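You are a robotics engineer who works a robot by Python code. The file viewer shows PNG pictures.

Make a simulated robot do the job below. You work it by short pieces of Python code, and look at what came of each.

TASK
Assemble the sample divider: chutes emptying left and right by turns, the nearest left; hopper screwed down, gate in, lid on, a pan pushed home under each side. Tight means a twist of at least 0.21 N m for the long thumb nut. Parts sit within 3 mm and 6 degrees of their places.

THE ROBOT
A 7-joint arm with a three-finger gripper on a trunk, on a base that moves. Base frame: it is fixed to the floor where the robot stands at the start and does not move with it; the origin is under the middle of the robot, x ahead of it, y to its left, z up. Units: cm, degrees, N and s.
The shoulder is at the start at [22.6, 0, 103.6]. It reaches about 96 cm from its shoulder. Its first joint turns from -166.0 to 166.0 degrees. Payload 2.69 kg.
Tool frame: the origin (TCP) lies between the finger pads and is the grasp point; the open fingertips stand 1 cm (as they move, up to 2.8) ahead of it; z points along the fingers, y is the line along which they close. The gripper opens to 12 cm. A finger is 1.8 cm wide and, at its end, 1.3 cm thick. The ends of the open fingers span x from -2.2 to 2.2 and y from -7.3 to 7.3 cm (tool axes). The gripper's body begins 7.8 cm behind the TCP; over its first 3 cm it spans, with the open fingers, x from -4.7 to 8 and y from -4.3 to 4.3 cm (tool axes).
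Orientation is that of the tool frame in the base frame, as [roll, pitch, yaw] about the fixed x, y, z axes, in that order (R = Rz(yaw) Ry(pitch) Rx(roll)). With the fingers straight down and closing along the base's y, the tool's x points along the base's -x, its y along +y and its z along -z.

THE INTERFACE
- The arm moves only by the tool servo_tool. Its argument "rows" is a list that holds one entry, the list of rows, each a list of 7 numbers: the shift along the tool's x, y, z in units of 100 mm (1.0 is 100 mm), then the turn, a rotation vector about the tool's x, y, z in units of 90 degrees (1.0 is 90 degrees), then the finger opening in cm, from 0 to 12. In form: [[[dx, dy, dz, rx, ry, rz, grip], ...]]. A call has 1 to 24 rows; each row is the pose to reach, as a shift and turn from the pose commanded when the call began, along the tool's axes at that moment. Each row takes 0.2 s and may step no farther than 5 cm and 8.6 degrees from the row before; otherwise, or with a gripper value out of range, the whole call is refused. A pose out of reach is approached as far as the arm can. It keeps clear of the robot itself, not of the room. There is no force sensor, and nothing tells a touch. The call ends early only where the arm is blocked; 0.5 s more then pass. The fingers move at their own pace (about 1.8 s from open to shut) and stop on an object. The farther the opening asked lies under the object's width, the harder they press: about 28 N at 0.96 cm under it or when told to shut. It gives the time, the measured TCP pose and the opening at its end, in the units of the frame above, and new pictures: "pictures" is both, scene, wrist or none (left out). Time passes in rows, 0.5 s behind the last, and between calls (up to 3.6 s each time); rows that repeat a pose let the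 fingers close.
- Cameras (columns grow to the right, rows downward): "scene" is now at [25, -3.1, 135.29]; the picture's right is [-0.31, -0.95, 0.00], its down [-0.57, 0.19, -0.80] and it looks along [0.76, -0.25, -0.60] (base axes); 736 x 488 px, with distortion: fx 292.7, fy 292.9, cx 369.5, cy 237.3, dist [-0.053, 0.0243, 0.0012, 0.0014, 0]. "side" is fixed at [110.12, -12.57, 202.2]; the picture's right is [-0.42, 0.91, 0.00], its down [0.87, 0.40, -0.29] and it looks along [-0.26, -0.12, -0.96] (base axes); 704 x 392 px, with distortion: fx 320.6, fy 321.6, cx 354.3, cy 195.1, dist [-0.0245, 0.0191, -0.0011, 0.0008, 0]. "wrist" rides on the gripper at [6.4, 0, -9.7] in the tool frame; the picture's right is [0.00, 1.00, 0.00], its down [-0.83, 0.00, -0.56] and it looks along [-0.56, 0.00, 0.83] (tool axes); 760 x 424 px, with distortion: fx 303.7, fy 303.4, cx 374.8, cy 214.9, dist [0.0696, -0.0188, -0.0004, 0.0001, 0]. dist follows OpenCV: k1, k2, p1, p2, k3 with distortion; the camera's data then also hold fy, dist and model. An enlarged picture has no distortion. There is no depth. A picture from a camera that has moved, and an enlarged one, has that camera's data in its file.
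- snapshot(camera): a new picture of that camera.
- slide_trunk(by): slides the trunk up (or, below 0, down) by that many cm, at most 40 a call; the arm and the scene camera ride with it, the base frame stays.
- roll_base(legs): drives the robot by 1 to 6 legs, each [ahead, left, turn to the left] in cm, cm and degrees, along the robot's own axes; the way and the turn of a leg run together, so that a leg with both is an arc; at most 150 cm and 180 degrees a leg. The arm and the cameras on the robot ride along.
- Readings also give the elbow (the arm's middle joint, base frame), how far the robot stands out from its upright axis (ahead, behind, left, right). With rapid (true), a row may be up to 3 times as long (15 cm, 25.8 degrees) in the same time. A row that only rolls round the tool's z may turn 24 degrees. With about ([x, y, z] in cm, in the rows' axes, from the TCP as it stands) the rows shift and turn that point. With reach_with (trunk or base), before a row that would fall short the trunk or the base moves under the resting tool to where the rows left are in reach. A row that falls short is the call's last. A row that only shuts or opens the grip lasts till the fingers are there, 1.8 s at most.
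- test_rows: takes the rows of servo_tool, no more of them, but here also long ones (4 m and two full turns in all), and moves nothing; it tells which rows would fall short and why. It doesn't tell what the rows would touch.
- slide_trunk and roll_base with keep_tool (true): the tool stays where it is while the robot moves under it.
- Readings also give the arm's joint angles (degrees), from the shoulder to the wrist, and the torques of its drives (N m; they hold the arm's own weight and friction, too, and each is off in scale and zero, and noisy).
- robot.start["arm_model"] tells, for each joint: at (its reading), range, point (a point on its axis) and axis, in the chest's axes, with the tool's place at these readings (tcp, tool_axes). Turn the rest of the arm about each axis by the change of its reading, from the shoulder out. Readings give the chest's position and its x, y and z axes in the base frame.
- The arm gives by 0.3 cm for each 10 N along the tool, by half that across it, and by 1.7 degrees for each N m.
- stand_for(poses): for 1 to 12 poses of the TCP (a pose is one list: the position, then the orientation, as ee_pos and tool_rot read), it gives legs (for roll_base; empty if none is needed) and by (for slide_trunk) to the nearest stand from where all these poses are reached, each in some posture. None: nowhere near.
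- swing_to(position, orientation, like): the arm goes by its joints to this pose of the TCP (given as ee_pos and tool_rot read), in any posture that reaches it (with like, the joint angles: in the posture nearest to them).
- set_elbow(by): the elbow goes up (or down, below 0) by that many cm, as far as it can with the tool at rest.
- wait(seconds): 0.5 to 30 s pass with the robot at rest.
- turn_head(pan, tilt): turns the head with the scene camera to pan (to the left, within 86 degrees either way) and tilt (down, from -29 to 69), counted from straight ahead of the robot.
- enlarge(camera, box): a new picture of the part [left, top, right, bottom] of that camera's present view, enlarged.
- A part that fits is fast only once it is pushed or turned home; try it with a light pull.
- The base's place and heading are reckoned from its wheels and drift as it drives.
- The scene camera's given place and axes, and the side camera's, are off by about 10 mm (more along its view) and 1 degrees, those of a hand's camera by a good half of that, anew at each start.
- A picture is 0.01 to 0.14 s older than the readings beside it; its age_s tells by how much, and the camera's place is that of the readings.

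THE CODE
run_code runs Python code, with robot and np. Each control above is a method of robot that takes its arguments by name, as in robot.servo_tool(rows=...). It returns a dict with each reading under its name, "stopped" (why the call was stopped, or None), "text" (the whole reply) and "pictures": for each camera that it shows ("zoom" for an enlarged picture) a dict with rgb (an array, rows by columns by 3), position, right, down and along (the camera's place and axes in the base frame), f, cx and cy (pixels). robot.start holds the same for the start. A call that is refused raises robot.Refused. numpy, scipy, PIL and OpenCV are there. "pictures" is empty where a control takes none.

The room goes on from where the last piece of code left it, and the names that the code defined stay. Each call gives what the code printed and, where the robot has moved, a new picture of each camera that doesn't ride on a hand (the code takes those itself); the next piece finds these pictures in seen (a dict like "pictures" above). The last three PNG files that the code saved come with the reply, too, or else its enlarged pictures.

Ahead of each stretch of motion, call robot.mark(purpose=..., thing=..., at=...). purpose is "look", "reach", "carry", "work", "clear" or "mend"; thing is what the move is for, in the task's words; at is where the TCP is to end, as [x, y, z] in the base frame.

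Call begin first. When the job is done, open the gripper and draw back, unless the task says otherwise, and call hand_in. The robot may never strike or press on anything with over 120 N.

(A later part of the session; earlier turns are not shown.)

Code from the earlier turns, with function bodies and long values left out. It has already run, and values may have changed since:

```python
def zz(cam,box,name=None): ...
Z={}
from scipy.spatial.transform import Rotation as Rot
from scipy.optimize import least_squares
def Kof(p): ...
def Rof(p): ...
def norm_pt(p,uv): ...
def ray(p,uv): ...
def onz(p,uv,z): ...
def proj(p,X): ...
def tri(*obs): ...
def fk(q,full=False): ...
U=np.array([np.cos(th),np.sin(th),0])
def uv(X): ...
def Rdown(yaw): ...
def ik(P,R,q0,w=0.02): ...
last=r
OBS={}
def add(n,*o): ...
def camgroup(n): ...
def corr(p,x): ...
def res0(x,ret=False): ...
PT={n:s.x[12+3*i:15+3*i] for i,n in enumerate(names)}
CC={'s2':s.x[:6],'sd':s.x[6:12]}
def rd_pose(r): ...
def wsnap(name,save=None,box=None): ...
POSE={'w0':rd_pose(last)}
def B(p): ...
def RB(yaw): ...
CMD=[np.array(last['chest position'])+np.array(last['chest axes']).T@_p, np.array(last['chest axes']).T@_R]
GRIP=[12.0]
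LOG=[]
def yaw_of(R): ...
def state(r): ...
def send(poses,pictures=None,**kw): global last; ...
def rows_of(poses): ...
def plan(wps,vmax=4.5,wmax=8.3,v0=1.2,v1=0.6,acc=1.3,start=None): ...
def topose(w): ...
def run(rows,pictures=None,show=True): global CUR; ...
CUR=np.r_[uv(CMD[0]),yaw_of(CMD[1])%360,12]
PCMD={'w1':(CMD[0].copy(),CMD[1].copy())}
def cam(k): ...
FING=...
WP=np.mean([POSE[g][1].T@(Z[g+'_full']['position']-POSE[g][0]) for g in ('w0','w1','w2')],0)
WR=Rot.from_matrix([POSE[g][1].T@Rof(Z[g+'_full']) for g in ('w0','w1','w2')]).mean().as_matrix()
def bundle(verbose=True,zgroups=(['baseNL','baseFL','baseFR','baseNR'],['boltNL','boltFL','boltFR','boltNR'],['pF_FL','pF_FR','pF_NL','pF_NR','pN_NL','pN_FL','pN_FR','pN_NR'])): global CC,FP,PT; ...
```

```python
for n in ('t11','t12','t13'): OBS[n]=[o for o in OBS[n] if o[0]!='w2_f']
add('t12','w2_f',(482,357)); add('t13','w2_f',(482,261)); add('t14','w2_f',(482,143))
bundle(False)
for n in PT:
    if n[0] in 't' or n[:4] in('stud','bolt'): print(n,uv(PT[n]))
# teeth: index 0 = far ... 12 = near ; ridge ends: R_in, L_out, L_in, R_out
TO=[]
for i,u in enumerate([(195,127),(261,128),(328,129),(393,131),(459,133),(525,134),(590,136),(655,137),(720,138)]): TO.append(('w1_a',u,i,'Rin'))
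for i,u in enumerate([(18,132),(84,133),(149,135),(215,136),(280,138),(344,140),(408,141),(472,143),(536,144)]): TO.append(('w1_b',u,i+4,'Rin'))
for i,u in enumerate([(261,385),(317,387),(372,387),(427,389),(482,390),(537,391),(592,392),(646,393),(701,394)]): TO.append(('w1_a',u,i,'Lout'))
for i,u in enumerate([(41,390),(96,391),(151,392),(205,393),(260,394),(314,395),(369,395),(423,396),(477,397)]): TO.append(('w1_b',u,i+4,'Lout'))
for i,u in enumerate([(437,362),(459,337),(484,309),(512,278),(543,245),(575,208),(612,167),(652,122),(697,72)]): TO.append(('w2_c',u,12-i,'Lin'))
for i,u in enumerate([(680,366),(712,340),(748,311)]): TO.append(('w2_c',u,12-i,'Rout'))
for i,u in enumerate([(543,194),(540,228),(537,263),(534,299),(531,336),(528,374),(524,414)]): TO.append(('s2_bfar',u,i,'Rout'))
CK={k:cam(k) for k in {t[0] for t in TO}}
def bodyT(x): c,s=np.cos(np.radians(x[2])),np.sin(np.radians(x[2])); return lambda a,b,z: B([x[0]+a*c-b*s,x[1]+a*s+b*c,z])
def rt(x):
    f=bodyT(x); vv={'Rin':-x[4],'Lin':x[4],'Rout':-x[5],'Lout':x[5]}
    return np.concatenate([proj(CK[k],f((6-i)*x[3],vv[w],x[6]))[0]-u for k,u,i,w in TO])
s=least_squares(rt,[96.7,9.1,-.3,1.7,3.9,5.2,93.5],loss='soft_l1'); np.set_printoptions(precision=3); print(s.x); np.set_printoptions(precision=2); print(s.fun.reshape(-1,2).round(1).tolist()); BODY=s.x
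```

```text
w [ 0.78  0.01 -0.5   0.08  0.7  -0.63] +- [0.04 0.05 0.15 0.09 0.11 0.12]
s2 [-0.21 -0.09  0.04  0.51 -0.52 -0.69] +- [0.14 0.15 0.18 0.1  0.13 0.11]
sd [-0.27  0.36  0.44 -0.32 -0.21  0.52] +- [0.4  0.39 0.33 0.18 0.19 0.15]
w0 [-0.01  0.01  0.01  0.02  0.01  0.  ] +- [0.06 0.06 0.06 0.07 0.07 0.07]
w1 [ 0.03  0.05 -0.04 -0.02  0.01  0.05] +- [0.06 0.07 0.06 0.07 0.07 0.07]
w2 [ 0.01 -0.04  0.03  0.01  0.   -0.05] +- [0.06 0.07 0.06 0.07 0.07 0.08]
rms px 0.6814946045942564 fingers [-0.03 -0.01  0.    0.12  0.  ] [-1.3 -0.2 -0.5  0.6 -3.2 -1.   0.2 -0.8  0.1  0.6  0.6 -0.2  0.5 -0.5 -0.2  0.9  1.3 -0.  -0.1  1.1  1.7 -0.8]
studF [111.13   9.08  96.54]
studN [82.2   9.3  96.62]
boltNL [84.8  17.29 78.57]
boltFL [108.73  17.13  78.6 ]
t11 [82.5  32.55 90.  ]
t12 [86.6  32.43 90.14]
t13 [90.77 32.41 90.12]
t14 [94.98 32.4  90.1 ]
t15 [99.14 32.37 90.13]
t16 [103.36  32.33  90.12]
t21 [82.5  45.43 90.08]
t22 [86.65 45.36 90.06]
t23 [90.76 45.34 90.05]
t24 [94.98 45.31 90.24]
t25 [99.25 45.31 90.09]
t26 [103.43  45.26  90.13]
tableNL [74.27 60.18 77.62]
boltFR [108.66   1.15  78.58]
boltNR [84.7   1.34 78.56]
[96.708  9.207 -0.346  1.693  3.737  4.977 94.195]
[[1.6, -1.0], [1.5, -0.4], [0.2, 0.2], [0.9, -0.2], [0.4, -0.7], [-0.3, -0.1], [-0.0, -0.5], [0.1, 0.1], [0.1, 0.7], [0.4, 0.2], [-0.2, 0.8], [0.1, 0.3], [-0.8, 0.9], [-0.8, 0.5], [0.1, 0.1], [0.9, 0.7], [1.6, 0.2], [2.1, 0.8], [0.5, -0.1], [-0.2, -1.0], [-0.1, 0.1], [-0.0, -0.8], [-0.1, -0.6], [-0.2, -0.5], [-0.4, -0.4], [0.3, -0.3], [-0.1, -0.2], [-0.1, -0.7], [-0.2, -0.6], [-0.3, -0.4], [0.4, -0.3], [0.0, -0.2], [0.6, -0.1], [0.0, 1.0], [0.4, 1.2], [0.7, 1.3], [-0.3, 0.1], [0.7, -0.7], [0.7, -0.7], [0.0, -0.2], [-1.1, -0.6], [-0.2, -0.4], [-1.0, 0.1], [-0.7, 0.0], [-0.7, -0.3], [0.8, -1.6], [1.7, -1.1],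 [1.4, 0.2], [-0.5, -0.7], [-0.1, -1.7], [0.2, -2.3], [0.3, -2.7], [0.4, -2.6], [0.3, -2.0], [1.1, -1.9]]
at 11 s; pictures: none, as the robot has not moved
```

```python
def onplane(p,u,P0,n):
    o,d=ray(p,u); return o+d*((P0-o)@n)/(d@n)
f=bodyT(BODY); nv=f(0,1,0)-f(0,0,0); nu=f(1,0,0)-f(0,0,0)
for u in [(450,72),(469,72),(459,84),(560,56),(560,74),(581,75),(599,75)]: print('R rail outer face',u,uv(onplane(cam('w1_a'),u,f(0,-BODY[5],0),nv)))
for u in [(560,320),(560,339),(586,339),(598,339)]: print('L rail inner face',u,uv(onplane(cam('w1_a'),u,f(0,BODY[4],0),nv)))
print('rack rail corner',uv(tri((cam('w2_d'),(460,107)),(cam('s2_rf'),(463,101)))[0]),uv(tri((cam('w2_d'),(499,107)),(cam('s2_rf'),(488,105)))[0]))
print('rack rail corner',uv(tri((cam('w2_a'),(359,85)),(cam('s2_rf'),(695,146)),(cam('w1_d'),(68,197)))[0]))
print('lug',uv(tri((cam('w2_d'),(478,204)),(cam('s2_rf'),(436,134)))[0]),uv(tri((cam('w2_d'),(489,243)),(cam('s2_rf'),(424,154)))[0]))
print('tab top',[uv(onz(cam('w2_a'),u,90.12)) for u in [(331,236),(350,236),(350,283),(331,283)]])
print('tab lug',[uv(onz(cam('w2_a'),u,87.1)) for u in [(302,191),(353,192),(302,233),(337,193)]])
print('far face',[uv(onplane(cam('w2_a'),u,B([104.07,0,0]),U)) for u in [(3,186),(298,194),(304,163),(156,97),(109,97)]])
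```

```text
R rail outer face (450, 72) [100.37   4.21  93.19]
R rail outer face (469, 72) [99.88  4.21 93.16]
R rail outer face (459, 84) [100.01   4.21  93.96]
R rail outer face (560, 56) [97.6   4.23 91.87]
R rail outer face (560, 74) [97.51  4.23 93.14]
R rail outer face (581, 75) [96.96  4.23 93.17]
R rail outer face (599, 75) [96.49  4.23 93.14]
L rail inner face (560, 320) [97.83 12.94 92.19]
L rail inner face (560, 339) [97.75 12.94 93.18]
L rail inner face (586, 339) [96.95 12.94 93.15]
L rail inner face (598, 339) [96.58 12.95 93.14]
rack rail corner [106.43  42.01  86.8 ] [106.46  40.95  86.81]
rack rail corner [106.37  32.04  86.79]
lug [103.96  42.02  87.19] [102.8   42.03  87.16]
tab top [array([103.91,  32.55,  90.12]), array([103.92,  32.13,  90.12]), array([102.77,  32.12,  90.12]), array([102.76,  32.56,  90.12])]
tab lug [array([103.85,  33.43,  87.1 ]), array([103.85,  32.13,  87.1 ]), array([102.71,  33.47,  87.1 ]), array([103.82,  32.54,  87.1 ])]
far face [array([104.07,  40.68,  87.81]), array([104.07,  33.46,  87.93]), array([104.07,  33.49,  85.53]), array([104.07,  39.09,  78.73]), array([104.07,  40.66,  78.88])]
at 11 s; pictures: none, as the robot has not moved
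```

```python
def mount(): return WP+WR@CC['w'][:3], WR@Rot.from_rotvec(np.radians(CC['w'][3:])).as_matrix()
def tool_from_cam(p):
    mp,mR=mount(); R=Rof(p)@mR.T; return p['position']-R@mp,R
for g in ('w1','w2'):
    P,R=tool_from_cam(cam(g+'_full')); print(g,uv(P-PCMD[g][0]),uv(Rot.from_matrix(R@PCMD[g][1].T).as_rotvec(degrees=True)))
print('mount',mount()[0])
YW=-0.35
rows=plan([(103.33,32.36,93.8,360+YW,2.4,1),(103.33,32.36,91.1,360+YW,2.0)],v0=.8,v1=.4)
rows=np.vstack([rows,np.r_[rows[-1][:4],0]])
print(rows)
r=run(rows); 
wsnap('w3_a','a.png',[260,110,460,270]); zz('scene',[265,160,388,242],'b.png');
```

```text
w1 [ 0.26  0.04 -0.02] [-0.14 -0.22  0.12]
w2 [ 0.07 -0.03 -0.09] [-0.15 -0.01  0.33]
mount [  6.69   0.8  -10.2 ]
[[103.65  32.44  95.02 359.84   2.73]
 [103.35  32.36  93.29 359.66   2.33]
 [103.33  32.36  91.8  359.65   2.1 ]
 [103.33  32.36  91.1  359.65   2.  ]
 [103.33  32.36  91.1  359.65   0.  ]]
t 12.6 uvz [103.51  32.25  91.09] yaw -0.3 err [ 0.18 -0.11 -0.01] [-0.2   0.1   0.05] w 0.54 stop None
   q [-77.9, 102.6, 84.4, 99.4, 76.5, 93.3, -22.3] elbow [ 68.88  43.05 111.78] tq [0.27, 17.81, -10.56, -2.58, -0.04, -0.01, -0.04] chest [48.11, -9.49, 103.66]
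at 13 s; pictures: scene, side, a.png, b.png
```

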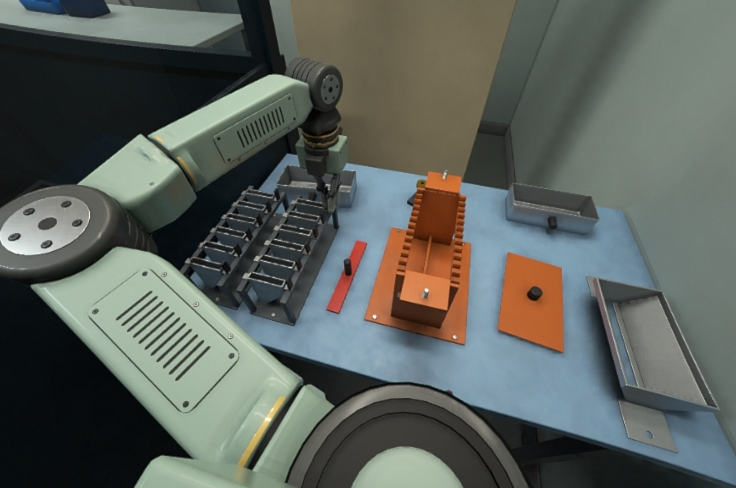

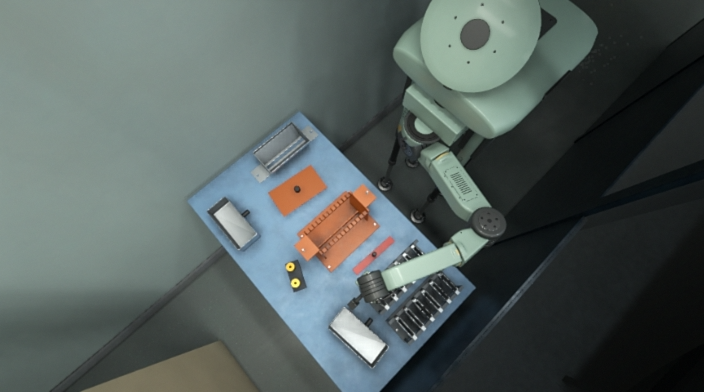

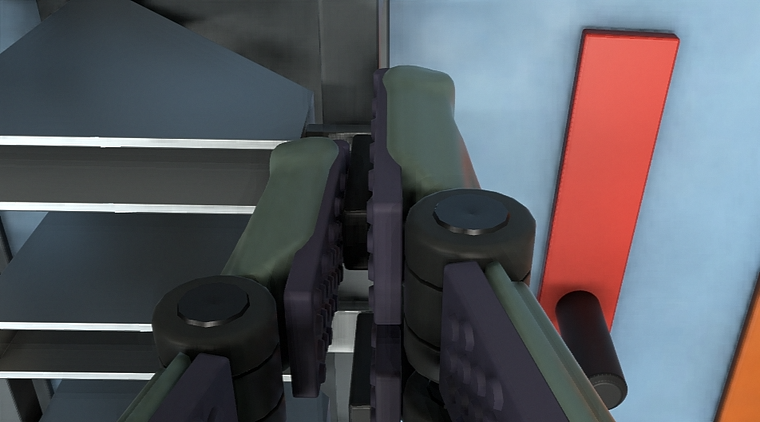

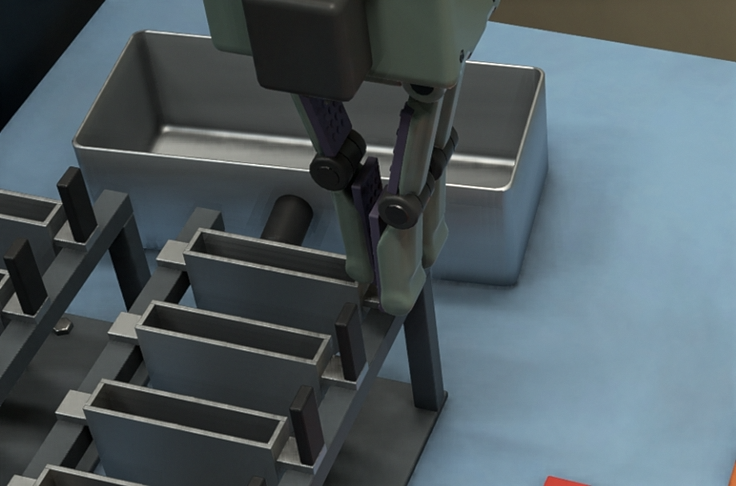

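```python
POSE['w3']=rd_pose(r); PCMD['w3']=(CMD[0].copy(),CMD[1].copy())
rr=wsnap('w3_full','a.png'); print(rr['text'])
wsnap('w3_a','b.png',[170,60,420,240]); wsnap('w3_b','c.png',[300,130,420,260]);
```

```text
taken
at 13 s; pictures: a.png, b.png, c.png
```

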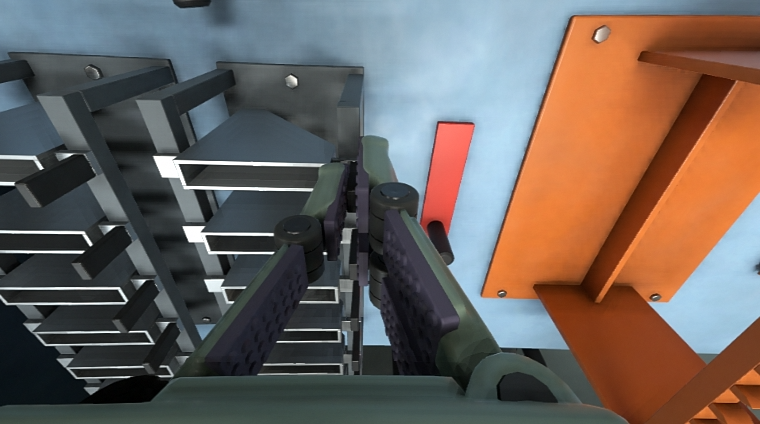

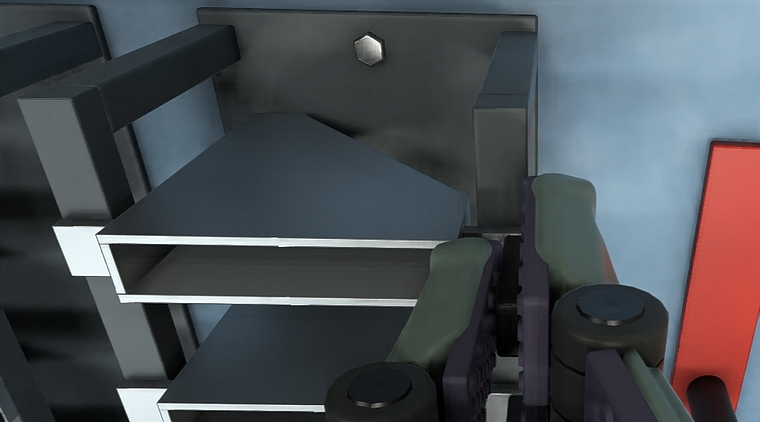

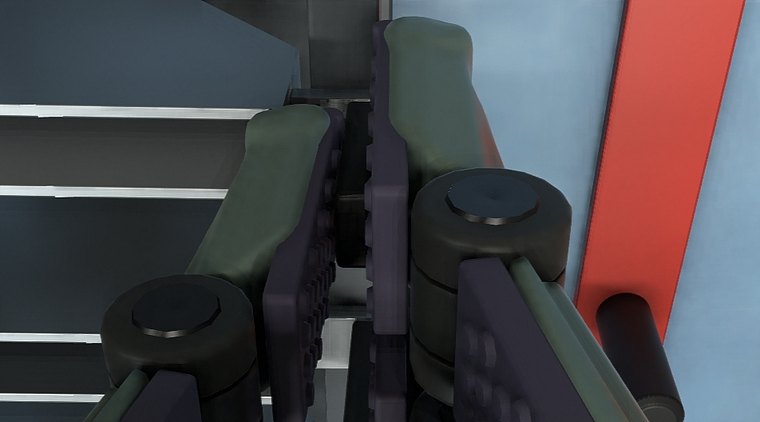

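```python
PITCH=1.695; BC=np.array([96.70,9.20]); BY=-0.38
def bpt(a,b):
    c,s=np.cos(np.radians(BY)),np.sin(np.radians(BY)); return BC+np.array([a*c-b*s,a*s+b*c])
def slot_tcp(k): # k=1 nearest .. 12 ; odd k empty left (tab on the right)
    return bpt((k-6.5)*PITCH,-4.75 if k%2 else 4.75)
tg=slot_tcp(12); print(tg)
u0,v0=CUR[:2]; Y0=CUR[3]
wps=[(u0,v0,104,Y0,0,3),(u0+.5,v0-5,110,Y0-50,0,4),(tg[0],tg[1]+1,110,180+BY+8,0,1.5),(tg[0],tg[1],106,180+BY,0)]
rows=plan(wps,wmax=14,v0=.7); print(len(rows)); print(rows)
print(robot.test_rows(rows=rows_of([topose(w) for w in rows[-24:]]))['text'])
```

```text
[106.05  13.89]
19
[[103.33  32.36  92.36 359.65   0.  ]
 [103.33  32.36  94.8  359.65   0.  ]
 [103.33  32.36  98.43 359.65   0.  ]
 [103.35  32.19 102.71 357.98   0.  ]
 [103.48  30.91 105.69 345.15   0.  ]
 [103.61  29.57 107.33 331.79   0.  ]
 [103.77  28.23 108.53 318.43   0.  ]
 [103.96  26.88 109.3  305.07   0.  ]
 [104.17  25.52 109.76 291.72   0.  ]
 [104.4   24.16 109.97 278.36   0.  ]
 [104.64  22.8  110.   265.     0.  ]
 [104.89  21.43 110.   251.64   0.  ]
 [105.13  20.07 110.   238.29   0.  ]
 [105.37  18.7  110.   224.93   0.  ]
 [105.62  17.34 110.   211.57   0.  ]
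 [105.86  15.97 109.97 198.26   0.  ]
 [106.03  14.82 109.25 187.27   0.  ]
 [106.05  14.17 107.13 181.88   0.  ]
 [106.05  13.89 106.   179.62   0.  ]]
would fall short: row 19 (row 19: joint 2, 7 at its end (1 is at the shoulder); short by 0.2 cm and 44.0 degrees; another posture of the arm reaches the last pose; with reach_with the robot looks for a place from which the rows are in reach)
at 13 s; pictures: scene, side
```

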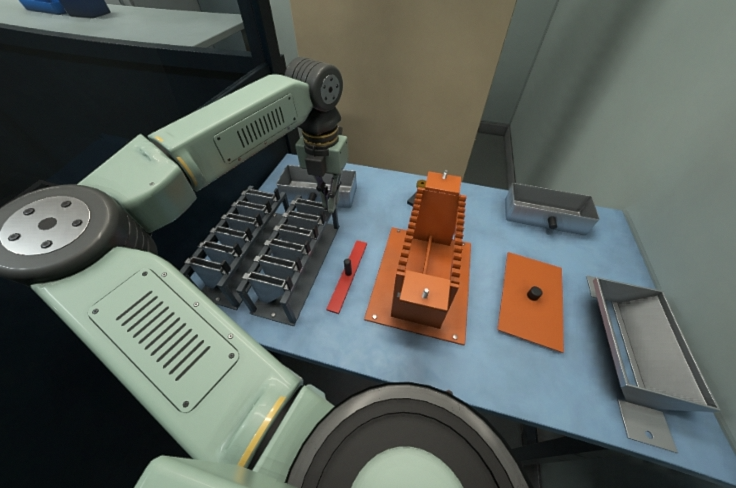

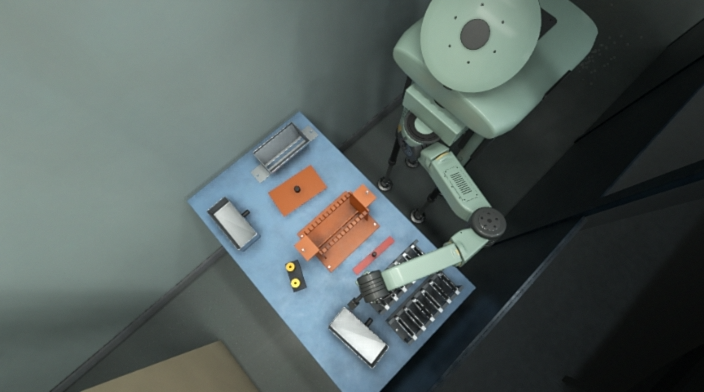

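```python
def rows_of(poses):
    rows=[];prev=np.zeros(3)
    for P,R,g in poses:
        rv=Rot.from_matrix(CMD[1].T@R).as_rotvec(degrees=True); a=np.linalg.norm(rv)
        if a>1e-6:
            rv=min([rv*(a+360*k)/a for k in (-2,-1,0,1)],key=lambda c:np.linalg.norm(c-prev))
        elif np.linalg.norm(prev)>180: rv=prev/np.linalg.norm(prev)*360
        prev=rv; rows.append([float(x) for x in np.r_[CMD[1].T@(P-CMD[0])/10,rv/90,g]])
    return [rows]
def send(poses,pictures=None,**kw):
    global last
    a=dict(rows=rows_of(poses)); a.update(kw)
    if pictures: a['pictures']=pictures
    r=robot.servo_tool(**a)
    CMD[0]=np.array(poses[-1][0]);CMD[1]=np.array(poses[-1][1]);GRIP[0]=poses[-1][2]
    last=r; LOG.append((CMD[0].copy(),CMD[1].copy(),{k:v for k,v in r.items() if k!='pictures'}))
    return r
def test(rows): return robot.test_rows(rows=rows_of([topose(w) for w in rows[np.unique(np.linspace(0,len(rows)-1,min(24,len(rows))).round().astype(int))]]))['text']
def carry_wps(tg,Y1,zend,ztop=110):
    u0,v0=CUR[:2]; Y0=CUR[3]; d=np.array([tg[0]-u0,tg[1]-v0]); L=np.linalg.norm(d); fr=min(.3,6/L)
    return [(u0,v0,104,Y0,0,3),(u0+d[0]*fr,v0+d[1]*fr,ztop,Y0+(Y1-Y0)*fr,0,4),(tg[0],tg[1],ztop,Y1,0,1.2),(tg[0],tg[1],zend,Y1,0)]
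wps=carry_wps(tg,180+BY,106.5)
rows=plan(wps,wmax=14,v0=.7); t=test(rows); print(len(rows),t)
assert 'every row' in t
robot.mark(purpose='carry',thing='chute for slot 12',at=list(map(float,B([tg[0],tg[1],97.45]))))
try: r=run(rows)
except robot.Refused as e: print('refused',e)
```

```text
19 every row is in reach
refused row 5 steps farther than a row can; nothing moved
at 13 s; pictures: scene, side
```

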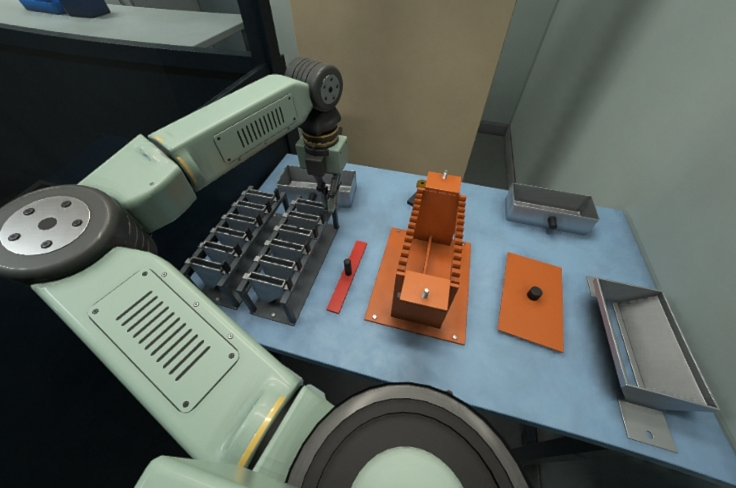

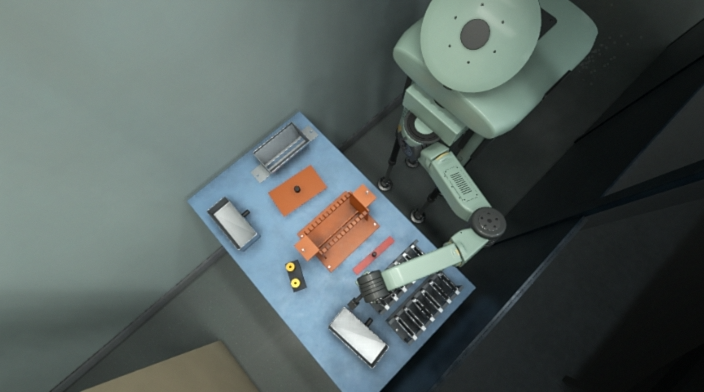

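```python
def run(rows,pictures=None,show=True,split=None):
    global CUR
    n=len(rows)
    if split is None: parts=np.array_split(np.arange(n),int(np.ceil(n/24)))
    else: parts=[p for p in np.split(np.arange(n),split) if len(p)]
    for j,ix in enumerate(parts):
        r=send([topose(rows[i]) for i in ix],pictures if j==len(parts)-1 else None); CUR=np.array(rows[ix[-1]],float)
        if r['stopped']: print('STOPPED',r['text']); break
    if show: state(r)
    return r
def sstep(t): t=np.clip(t,0,1); return t*t*(3-2*t)
def flip_rows(a,tg,Y1,zend,ztop=110,N=24,g=0):
    # a: start (u,v,z,yaw); turn at near-constant pace, shift on a smooth curve, sink at the end
    w=np.ones(N); w[0]=.5; w[-3:]=[.75,.3,0]; cy=np.cumsum(w)/w.sum()
    i=np.arange(1,N+1); s=sstep(i/(N-3))
    z=a[2]+(ztop-a[2])*sstep((i+1)/7.); z[-3:]=ztop+(zend-ztop)*np.array([.2,.65,1])
    return np.c_[a[0]+(tg[0]-a[0])*s,a[1]+(tg[1]-a[1])*s,z,a[3]+(Y1-a[3])*cy,np.full(N,g)]
lift=plan([(CUR[0],CUR[1],103.5,CUR[3],0)],v0=.7,v1=1.5)
fl=flip_rows(lift[-1],tg,180+BY,106.5); print(lift,fl,np.abs(np.diff(fl[:,3])).max())
print(test(np.vstack([lift,fl])))
r=run(np.vstack([lift,fl]),split=[len(lift)])
POSE['w4']=rd_pose(r); PCMD['w4']=(CMD[0].copy(),CMD[1].copy())
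wsnap('w4_full','a.png'); wsnap('w4_a','b.png',[170,60,420,240]); zz('scene',[375,130,498,250],'c.png');
```

```text
[[103.33  32.36  92.35 359.65   0.  ]
 [103.33  32.36  94.77 359.65   0.  ]
 [103.33  32.36  98.32 359.65   0.  ]
 [103.33  32.36 101.49 359.65   0.  ]
 [103.33  32.36 103.5  359.65   0.  ]] [[103.35  32.24 104.79 355.47   0.  ]
 [103.4   31.89 106.06 347.12   0.  ]
 [103.48  31.34 107.44 338.76   0.  ]
 [103.59  30.6  108.71 330.41   0.  ]
 [103.72  29.72 109.64 322.06   0.  ]
 [103.87  28.7  110.   313.7    0.  ]
 [104.04  27.57 110.   305.35   0.  ]
 [104.21  26.36 110.   296.99   0.  ]
 [104.4   25.09 110.   288.64   0.  ]
 [104.59  23.78 110.   280.29   0.  ]
 [104.79  22.46 110.   271.93   0.  ]
 [104.98  21.16 110.   263.58   0.  ]
 [105.17  19.89 110.   255.22   0.  ]
 [105.35  18.68 110.   246.87   0.  ]
 [105.51  17.55 110.   238.52   0.  ]
 [105.66  16.53 110.   230.16   0.  ]
 [105.79  15.64 110.   221.81   0.  ]
 [105.9   14.91 110.   213.45   0.  ]
 [105.98  14.36 110.   205.1    0.  ]
 [106.04  14.01 110.   196.75   0.  ]
 [106.05  13.89 110.   188.39   0.  ]
 [106.05  13.89 109.3  182.13   0.  ]
 [106.05  13.89 107.72 179.62   0.  ]
 [106.05  13.89 106.5  179.62   0.  ]] 8.354060324826037
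every row is in reach
t 19.3 uvz [106.03  13.8  106.42] yaw 179.7 err [-0.02 -0.09 -0.08] [ 0.1  -0.    0.08] w 0.54 stop None
   q [-55.4, 109.6, 68.6, 92.7, 68.3, 109.1, 135.5] elbow [ 80.04  35.17 117.12] tq [-0.05, 17.1, -9.84, -3.89, -0.08, 0.0, -0.04] chest [48.07, -9.58, 103.53]
at 19 s; pictures: scene, side, a.png, b.png, c.png
```

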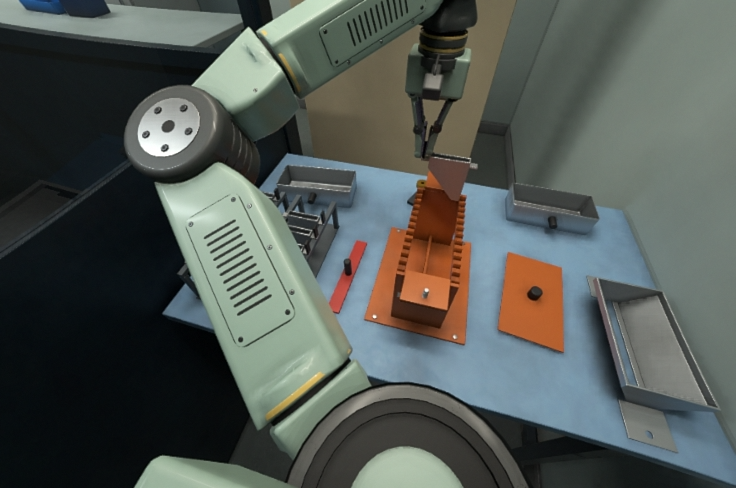

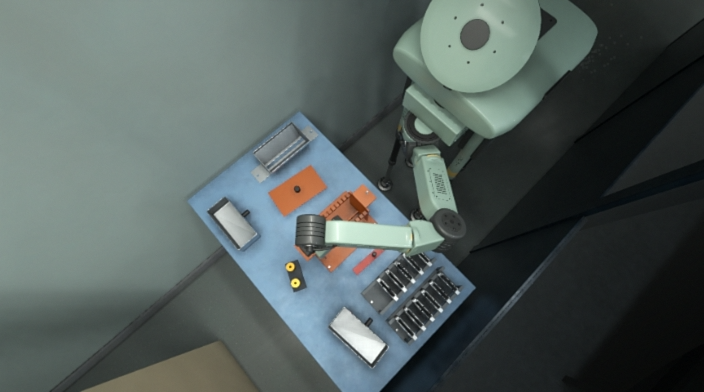

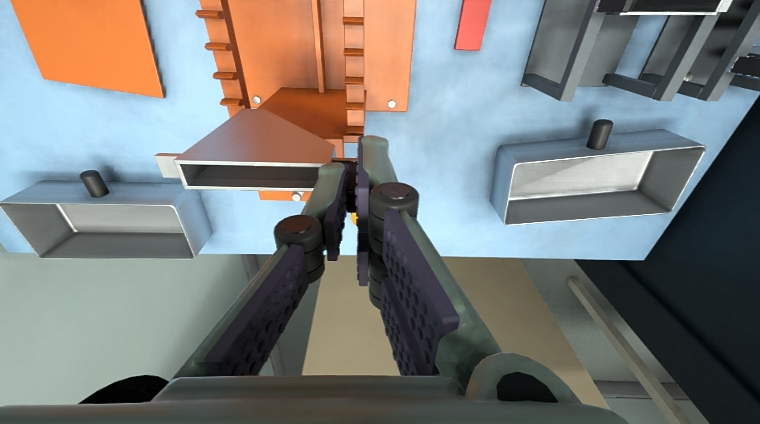

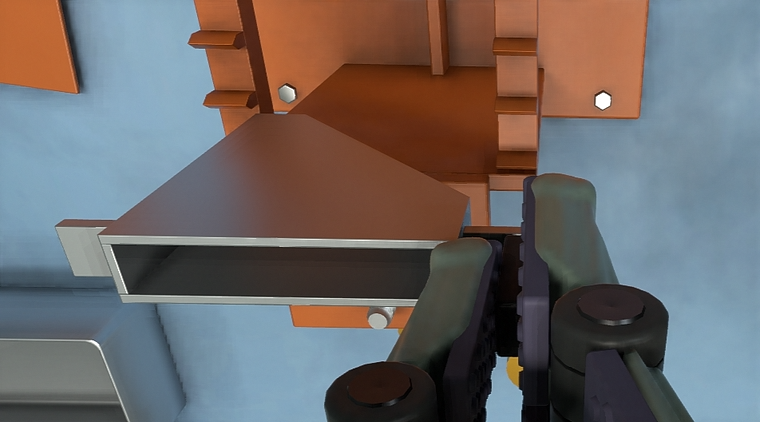

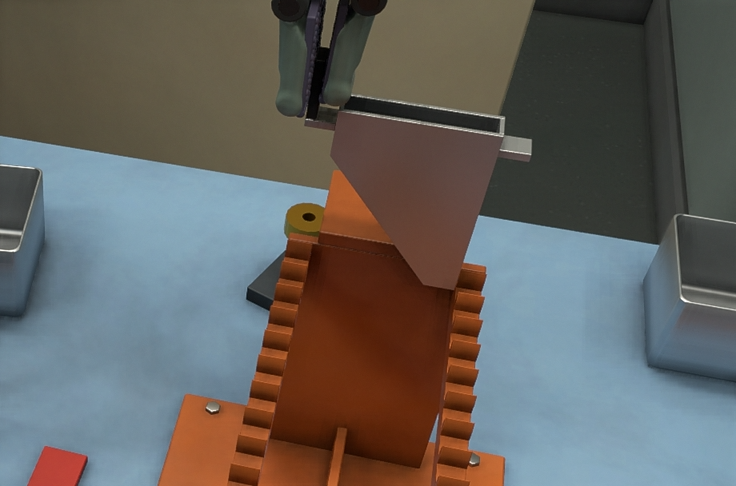

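```python
add('boltFR','w4_a',(287,93)); add('boltFL','w4_a',(603,100)); add('studF','w4_a',(378,319)); add('baseFL','w4_a',(640,118)); add('pF_FR','w4_a',(293,327))
add('r1boltF','w3_a',(370,49)); add('boltFL','w3_full',(602,34)); add('gateFL','w3_a',(711,140)); add('c16_FL','w3_a',(96,235)); add('c16_NL','w3_a',(119,302))
TO+= [('w4_a',(188,43),2,'Rout'),('w4_a',(202,103),1,'Rout'),('w4_a',(494,51),2,'Lin'),('w4_a',(536,52),2,'Lout'),('w4_a',(496,111),1,'Lin'),('w4_a',(536,112),1,'Lout'),('w4_a',(497,168),0,'Lin'),('w4_a',(537,168),0,'Lout')]
bundle(False)
CK={k:cam(k) for k in {t[0] for t in TO}}
s=least_squares(rt,BODY,loss='soft_l1'); BODY=s.x; print(s.x.round(3).tolist(),s.fun.reshape(-1,2).round(1)[-8:].tolist())
for n in PT:
    if n[0] in 't' or n[:4] in('stud','bolt'): print(n,uv(PT[n]),end='; ')
print()
for g in ('w1','w2','w3','w4'):
    P,R=tool_from_cam(cam(g+'_full')); print(g,uv(P-PCMD[g][0]),uv(Rot.from_matrix(R@PCMD[g][1].T).as_rotvec(degrees=True)))
# chute model: origin at mouth centre, axes as the tool's (y toward the tab, z down)
CH=dict(FL=(.73,-3.6,0),NL=(-.73,-3.6,0),lugF=(.59,-4.95,.76),lugN=(-.59,-4.95,.76),botL=(.73,-3.6,9.1),botR=(.73,-2.0,9.1),sh=(.73,3.6,2.4),FR=(.73,3.6,0),NR=(-.73,3.6,0))
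def fit_obj(model,obs,P0,R0,prior=(1,1,1,3,3,3)):
    cs={k:cam(k) for k,n,u in obs}
    def f(x):
        R=R0@Rot.from_rotvec(np.radians(x[3:])).as_matrix(); P=P0+R0@x[:3]
        return np.r_[np.concatenate([proj(cs[k],P+R@np.array(model[n]))[0]-u for k,n,u in obs]),x/np.array(prior)]
    s=least_squares(f,np.zeros(6),loss='soft_l1'); x=s.x
    return P0+R0@x[:3],R0@Rot.from_rotvec(np.radians(x[3:])).as_matrix(),x,s.fun[:-6].reshape(-1,2).round(1).tolist()
for g,ob in (('w3',dict(FL=(96,235),NL=(119,302),lugF=(53,226),lugN=(71,275),botL=(257,113),botR=(303,114),sh=(469,197))),('w4',dict(FL=(98,236),NL=(121,303),lugF=(55,226),lugN=(74,275),botL=(259,113),botR=(305,114),sh=(470,198)))):
    P,R=tool_from_cam(cam(g+'_a'))
    Pc,Rc,x,rs=fit_obj(CH,[(g+'_a',n,u) for n,u in ob.items()],P+R@[0,-4.75,3.17],R); print(g,x,rs,'centre',uv(Pc),'yaw',yaw_of(Rc),'down',uv(Rc[:,2])*57.3)
print('slot',uv(bodyT(BODY)(5.5*BODY[3],0,94.28)))
```

```text
w [ 0.8   0.01 -0.58  0.06  0.66 -0.54] +- [0.03 0.05 0.12 0.08 0.09 0.1 ]
s2 [-0.26 -0.17 -0.07  0.5  -0.45 -0.61] +- [0.13 0.14 0.16 0.1  0.12 0.1 ]
sd [-0.43  0.4   0.17 -0.29 -0.13  0.64] +- [0.39 0.37 0.28 0.18 0.19 0.13]
w0 [-0.02 -0.    0.01  0.04 -0.01  0.  ] +- [0.06 0.06 0.06 0.08 0.07 0.07]
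w1 [ 0.01  0.05 -0.07 -0.01 -0.01  0.07] +- [0.05 0.06 0.06 0.07 0.07 0.07]
w2 [-0.   -0.1  -0.    0.   -0.01 -0.03] +- [0.05 0.07 0.04 0.07 0.07 0.07]
w3 [ 0.04  0.05  0.   -0.01  0.03 -0.02] +- [0.06 0.07 0.05 0.08 0.08 0.08]
w4 [ 0.05 -0.03  0.04 -0.01  0.04  0.01] +- [0.07 0.06 0.07 0.07 0.08 0.08]
rms px 0.6793979061616279 fingers [ 0.   -0.    0.    0.14  0.01] [-1.4  0.8 -0.4  1.3 -3.8 -0.9 -0.2 -0.9  0.  -0.2  0.6 -0.9  0.2 -0.1 -0.4  1.   1.3 -0.5 -0.4  1.2  1.5 -0.8]
[96.746, 9.174, -0.503, 1.699, 3.748, 4.988, 94.243] [[0.9, -0.7], [1.9, 0.4], [0.1, -1.3], [1.1, -1.2], [-0.2, -1.0], [0.8, -1.1], [0.3, -2.8], [-0.4, -2.0]]
studF [111.24   9.02  96.57]; studN [82.22  9.3  96.66]; boltNL [84.83 17.29 78.59]; boltFL [108.8   17.09  78.62]; t11 [82.56 32.6  90.05]; t12 [86.67 32.47 90.17]; t13 [90.84 32.44 90.16]; t14 [95.06 32.42 90.14]; t15 [99.23 32.38 90.17]; t16 [103.46  32.33  90.16]; t21 [82.58 45.51 90.12]; t22 [86.75 45.43 90.09]; t23 [90.87 45.4  90.08]; t24 [95.09 45.36 90.28]; t25 [99.37 45.34 90.12]; t26 [103.55  45.29  90.16]; tableNL [74.36 60.3  77.63]; boltFR [108.68   1.07  78.6 ]; boltNR [84.7   1.31 78.58]; 
w1 [ 0.29  0.02 -0.  ] [-0.15 -0.22  0.09]
w2 [ 0.13 -0.02 -0.1 ] [-0.15 -0.01  0.31]
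w3 [ 0.17 -0.    0.02] [-0.24 -0.04  0.11]
w4 [ 0.13 -0.05 -0.16] [0.21 0.01 0.29]
w3 [-0.07 -0.02  0.01  0.3  -0.07  0.2 ] [[-0.2, 0.3], [0.2, -2.5], [-1.0, -0.4], [1.2, 1.2], [-3.0, 0.0], [3.9, 0.0], [-0.1, 0.2]] centre [103.45  37.11  87.91] yaw -0.44027797165292554 down [ -0.03   0.06 -57.3 ]
w4 [-0.11 -0.01  0.03 -0.02  0.08  0.2 ] [[-0.2, -0.1], [0.2, -3.2], [-0.5, 0.1], [0.5, 1.4], [-2.5, -0.0], [4.2, -0.0], [-0.0, 0.3]] centre [106.28   9.09 103.12] yaw 179.70879136098023 down [ -0.09   0.23 -57.3 ]
slot [106.09   9.09  94.28]
at 19 s; pictures: none, as the robot has not moved
```

```python
CH=dict(FL=(.75,-3.6,0),NL=(-.75,-3.6,0),lugF=(.6,-4.95,.76),lugN=(-.6,-4.95,.76),botL=(.75,-3.55,9.1),botR=(.75,-2.1,9.1),sh=(.75,3.6,2.4),FR=(.75,3.6,0),NR=(-.75,3.6,0))
# fold the constant offset into my record of the commanded pose
CMD[0]=CMD[0]+B([.16,-.01,-.06]); CMD[1]=CMD[1]@Rot.from_rotvec(np.radians([-.19,0,-.2])).as_matrix()
CUR=np.r_[uv(CMD[0]),yaw_of(CMD[1])%360,0]
PITCH=1.699; BC=np.array([96.74,9.17]); BY=-0.5
P,R=tool_from_cam(cam('w4_a'))
Pc,Rc,x,rs=fit_obj(CH,[('w4_a',n,u) for n,u in ob.items()],P+R@[0,-4.75,3.17],R); print(x,rs,uv(Pc),uv(P),CUR)
ZS=94.32  # mouth height when seated
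def place_pose(k,x):
    """TCP (u,v,z,yaw) that seats the chute in slot k, for in-hand deviation x"""
    Y=(360 if k%2 else 180)+BY; Yt=Y+x[5]
    c=np.r_[bpt((k-6.5)*PITCH,0),ZS]; return np.r_[c-Rdown(Yt)@(np.array([0,-4.75,3.17])+x[:3]),Yt]
pp=place_pose(12,x); print(pp)
rows=plan([(pp[0],pp[1],105.3,pp[3],0,.4),(pp[0],pp[1],pp[2]+1.4,pp[3],0)],v0=.5,vmax=2,v1=.4)
r=run(rows); POSE['w5']=rd_pose(r); PCMD['w5']=(CMD[0].copy(),CMD[1].copy())
wsnap('w5_full','a.png'); wsnap('w5_a','b.png',[140,40,420,240]); zz('scene',[375,160,498,250],'c.png');
```

```text
[-0.12 -0.01  0.03 -0.02  0.04  0.27] [[-0.4, -0.4], [0.5, -1.8], [-0.6, 0.1], [0.7, 2.3], [-0.9, -0.0], [0.9, -0.0], [-0.0, 0.4]] [106.3    9.09 103.13] [106.18  13.84 106.34] [106.21  13.88 106.44 179.82   0.  ]
[105.98  13.85  97.52 179.77]
t 20.7 uvz [106.01  13.88  98.87] yaw 179.3 err [ 0.03  0.03 -0.05] [-0.4  -0.2  -0.47] w 0.54 stop None
   q [-58.3, 105.3, 74.7, 100.6, 71.8, 101.4, 134.3] elbow [ 79.07  36.89 114.01] tq [0.92, 17.37, -10.76, -3.36, -0.01, -0.05, -0.04] chest [48.03, -9.51, 103.67]
at 21 s; pictures: scene, side, a.png, b.png, c.png
```

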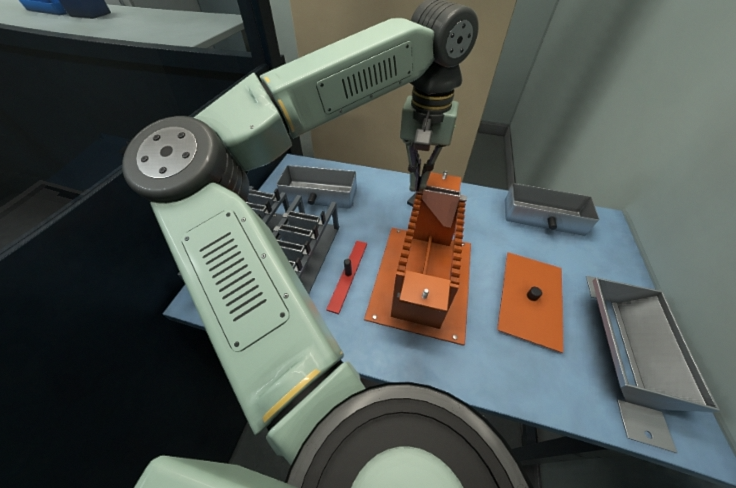

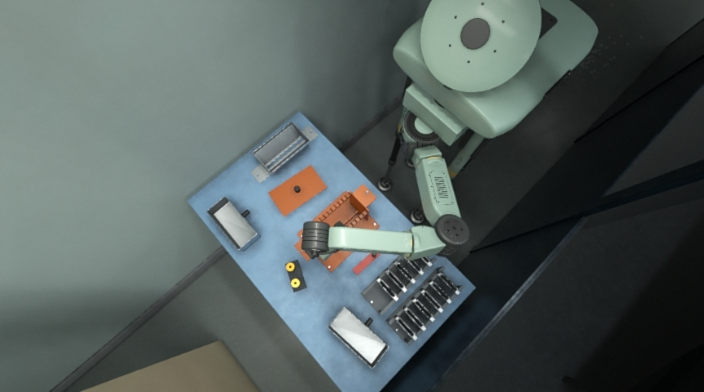

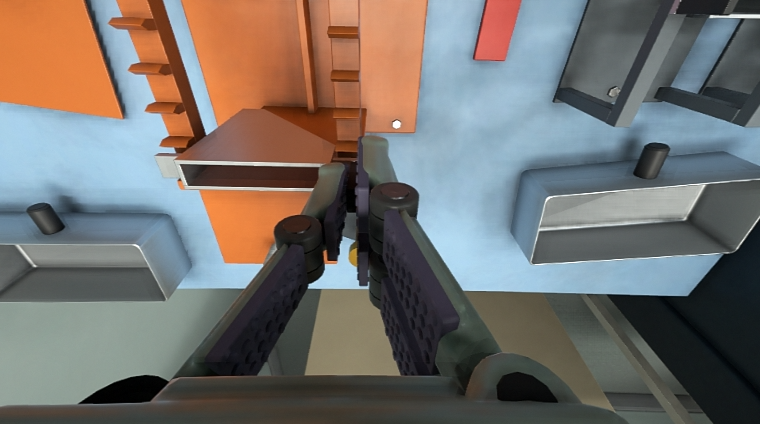

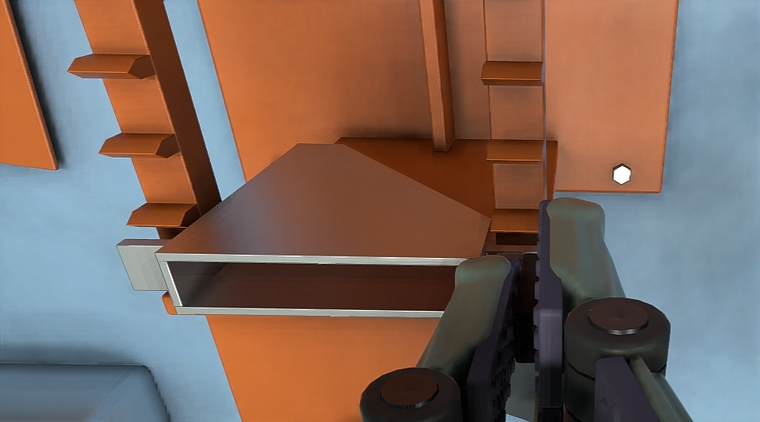

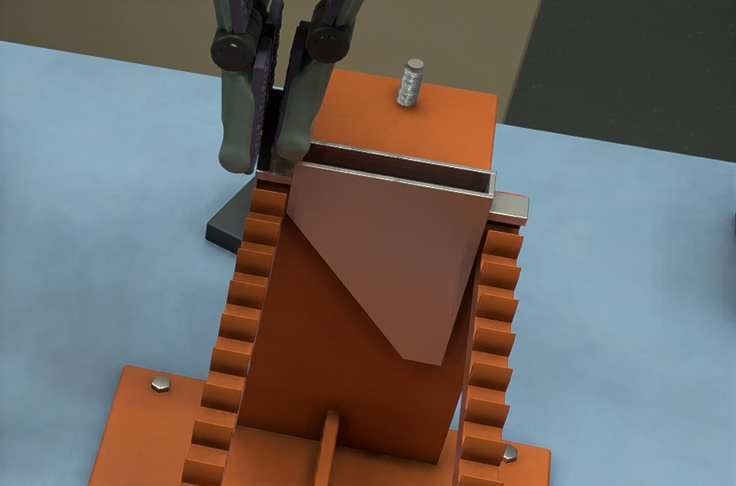

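```python
def tooth(i,w):
    p=bpt((6-i)*PITCH,{'Rin':-3.748,'Lin':3.748,'Rout':-4.988,'Lout':4.988}[w]); return B([p[0],p[1],94.243])
def loc_cam(k,obs,show=True):
    """refine the camera of picture k on known points [(X,px)], with the reading as prior"""
    p0=corr(Z[k],CC['w'])
    def f(x):
        p=corr(p0,x); return np.r_[np.concatenate([proj(p,X)[0]-u for X,u in obs])/1.2,x/[.07,.07,.07,.1,.1,.1]]
    s=least_squares(f,np.zeros(6),loss='soft_l1'); CC[camgroup(k)]=s.x
    if show: print('cam',s.x,(s.fun[:-6]*1.2).reshape(-1,2).round(1).tolist())
loc_cam('w5_a',[(tooth(3,'Rout'),(67,70)),(tooth(2,'Rout'),(97,153)),(tooth(1,'Rout'),(126,225)),(tooth(3,'Lin'),(481,80)),(tooth(3,'Lout'),(542,81)),(tooth(2,'Lin'),(486,159)),(tooth(2,'Lout'),(542,160)),(tooth(1,'Lin'),(491,231)),(PT['boltFL'],(622,174))])
P,R=tool_from_cam(cam('w5_a')); print('tool err',uv(P-CMD[0]),uv(Rot.from_matrix(R@CMD[1].T).as_rotvec(degrees=True)))
ob=dict(FL=(155,253),NL=(176,314),lugF=(116,245),lugN=(134,289),botL=(300,143),botR=(341,144),sh=(490,218))
Pc,Rc,x,rs=fit_obj(CH,[('w5_a',n,u) for n,u in ob.items()],P+R@[0,-4.75,3.17],R); print(x,rs,uv(Pc),yaw_of(Rc),uv(Rc[:,2])*57.3,'target',bpt(5.5*PITCH,0))
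```

```text
cam [ 0.04 -0.01 -0.03 -0.03  0.02 -0.01] [[-0.7, 1.0], [0.9, -0.2], [-0.4, -0.2], [1.2, -1.3], [-1.2, -1.2], [0.9, 0.6], [-0.2, 0.6], [0.0, -0.2], [-0.0, 1.3]]
tool err [ 0.01  0.06 -0.07] [-0.25 -0.09 -0.25]
[-0.11 -0.04  0.08  0.07 -0.08  0.  ] [[-0.4, -0.0], [0.4, -1.8], [-0.2, -0.2], [0.2, 2.0], [-1.0, 0.1], [1.0, -0.2], [-0.0, 0.3]] [106.07   9.11  95.62] 179.51817549608825 [  0.17  -0.32 -57.3 ] target [106.08   9.09]
at 21 s; pictures: none, as the robot has not moved
```

```python
TAB={(a,b):uv(PT['t%d%d'%(a,b)])[:2]+[-.03,0] for a in (1,2) for b in range(1,7)}
ZG=91.12
def bl(p): return [float(x) for x in B(p[:3])]
def seat_release(pp,name):
    robot.mark(purpose='carry',thing=name,at=bl(pp))
    rows=plan([(pp[0],pp[1],pp[2]+.9,pp[3],0,.2),(pp[0],pp[1],pp[2],pp[3],0)],v0=.4,vmax=.7,v1=.25) if CUR[2]>pp[2]+1.1 else plan([(*pp,0)],v0=.4,vmax=.7,v1=.25)
    rows=np.vstack([rows,np.r_[pp,0],np.r_[pp,2.0]])
    return run(rows)
def to_tab(key,Y,name):
    t=TAB[key]; u0,v0,z0,Y0=CUR[:4]
    robot.mark(purpose='reach',thing=name,at=bl([t[0],t[1],ZG]))
    rows=plan([(u0,v0,101.8,Y0,2.0,1.8),(t[0],t[1],100.5,Y,2.2,4.5),(t[0],t[1],93.5,Y,2.2),(t[0],t[1],ZG,Y,2.2,0,1.2)],v0=.7,v1=.35)
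    rows=np.vstack([rows,np.r_[rows[-1][:4],0]]); tt=test(rows); print(len(rows),tt); assert 'every row' in tt
    return run(rows)
pp=np.r_[CUR[0]+.01,CUR[1]-.02,CUR[2]-(95.62-ZS),CUR[3]]
r=seat_release(pp,'chute for slot 12')
wsnap('w6_a','a.png',[140,40,420,240]); zz('scene',[375,160,498,250],'b.png');
```

```text
t 22.2 uvz [106.03  13.84  97.62] yaw 179.5 err [0.04 0.01 0.  ] [-0.3  -0.2  -0.27] w 2.02 stop None
   q [-58.3, 104.4, 75.6, 101.4, 72.7, 100.5, 134.0] elbow [ 79.18  37.25 113.53] tq [-0.08, 16.43, -10.11, -2.95, -0.1, 0.05, -0.01] chest [48.04, -9.51, 103.66]
at 22 s; pictures: scene, side, a.png, b.png
```

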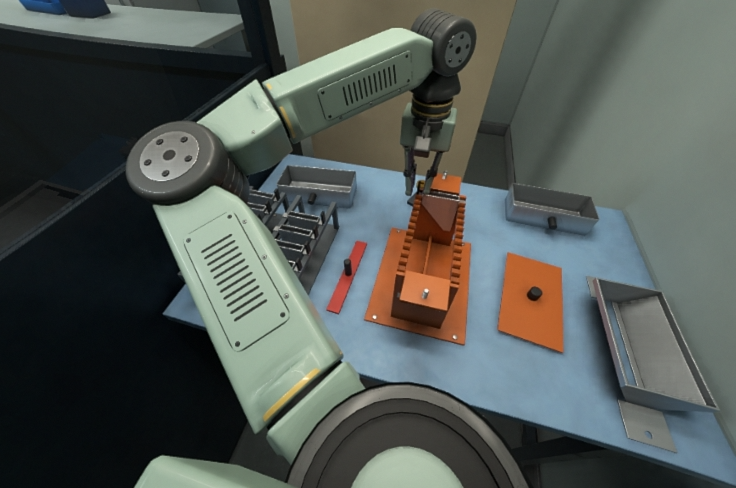

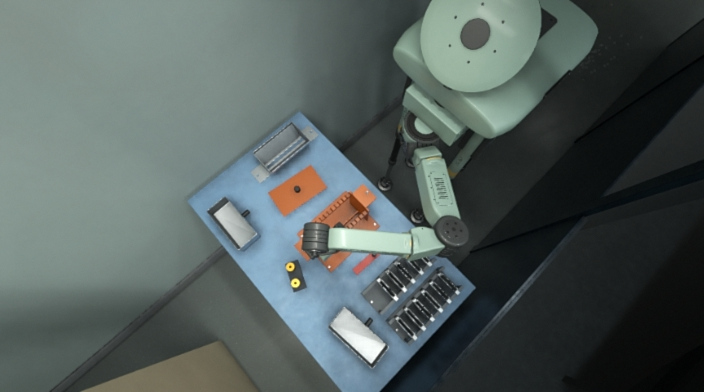

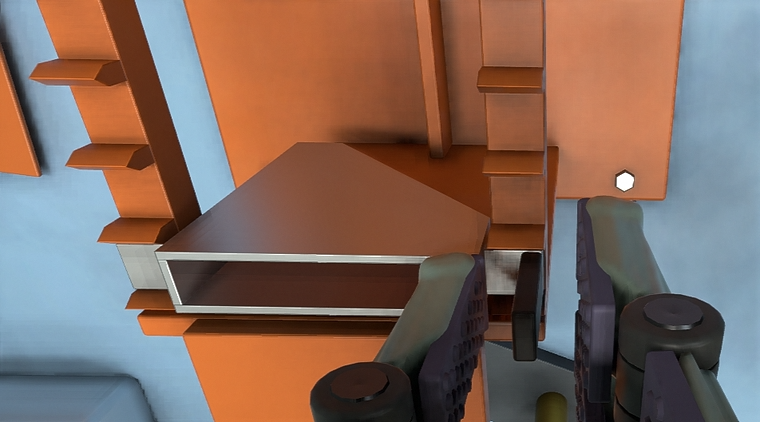

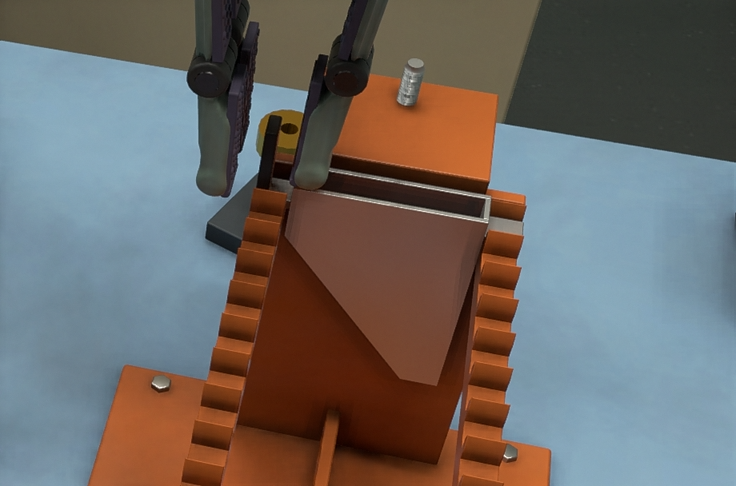

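```python
r=to_tab((1,5),180+BY,'chute for slot 11')
wsnap('w7_full','a.png'); wsnap('w7_a','b.png',[300,60,550,240]);
```

```text
12 every row is in reach
t 25.7 uvz [99.21 32.31 91.19] yaw 179.3 err [ 0.01 -0.07  0.07] [-0.2  0.2 -0.2] w 0.53 stop None
   q [-83.6, 97.8, 79.2, 107.3, 78.9, 97.9, 155.5] elbow [ 65.62  44.58 109.23] tq [0.45, 16.92, -10.28, -2.27, -0.02, 0.02, 0.0] chest [48.2, -9.5, 103.54]
at 26 s; pictures: scene, side, a.png, b.png
```

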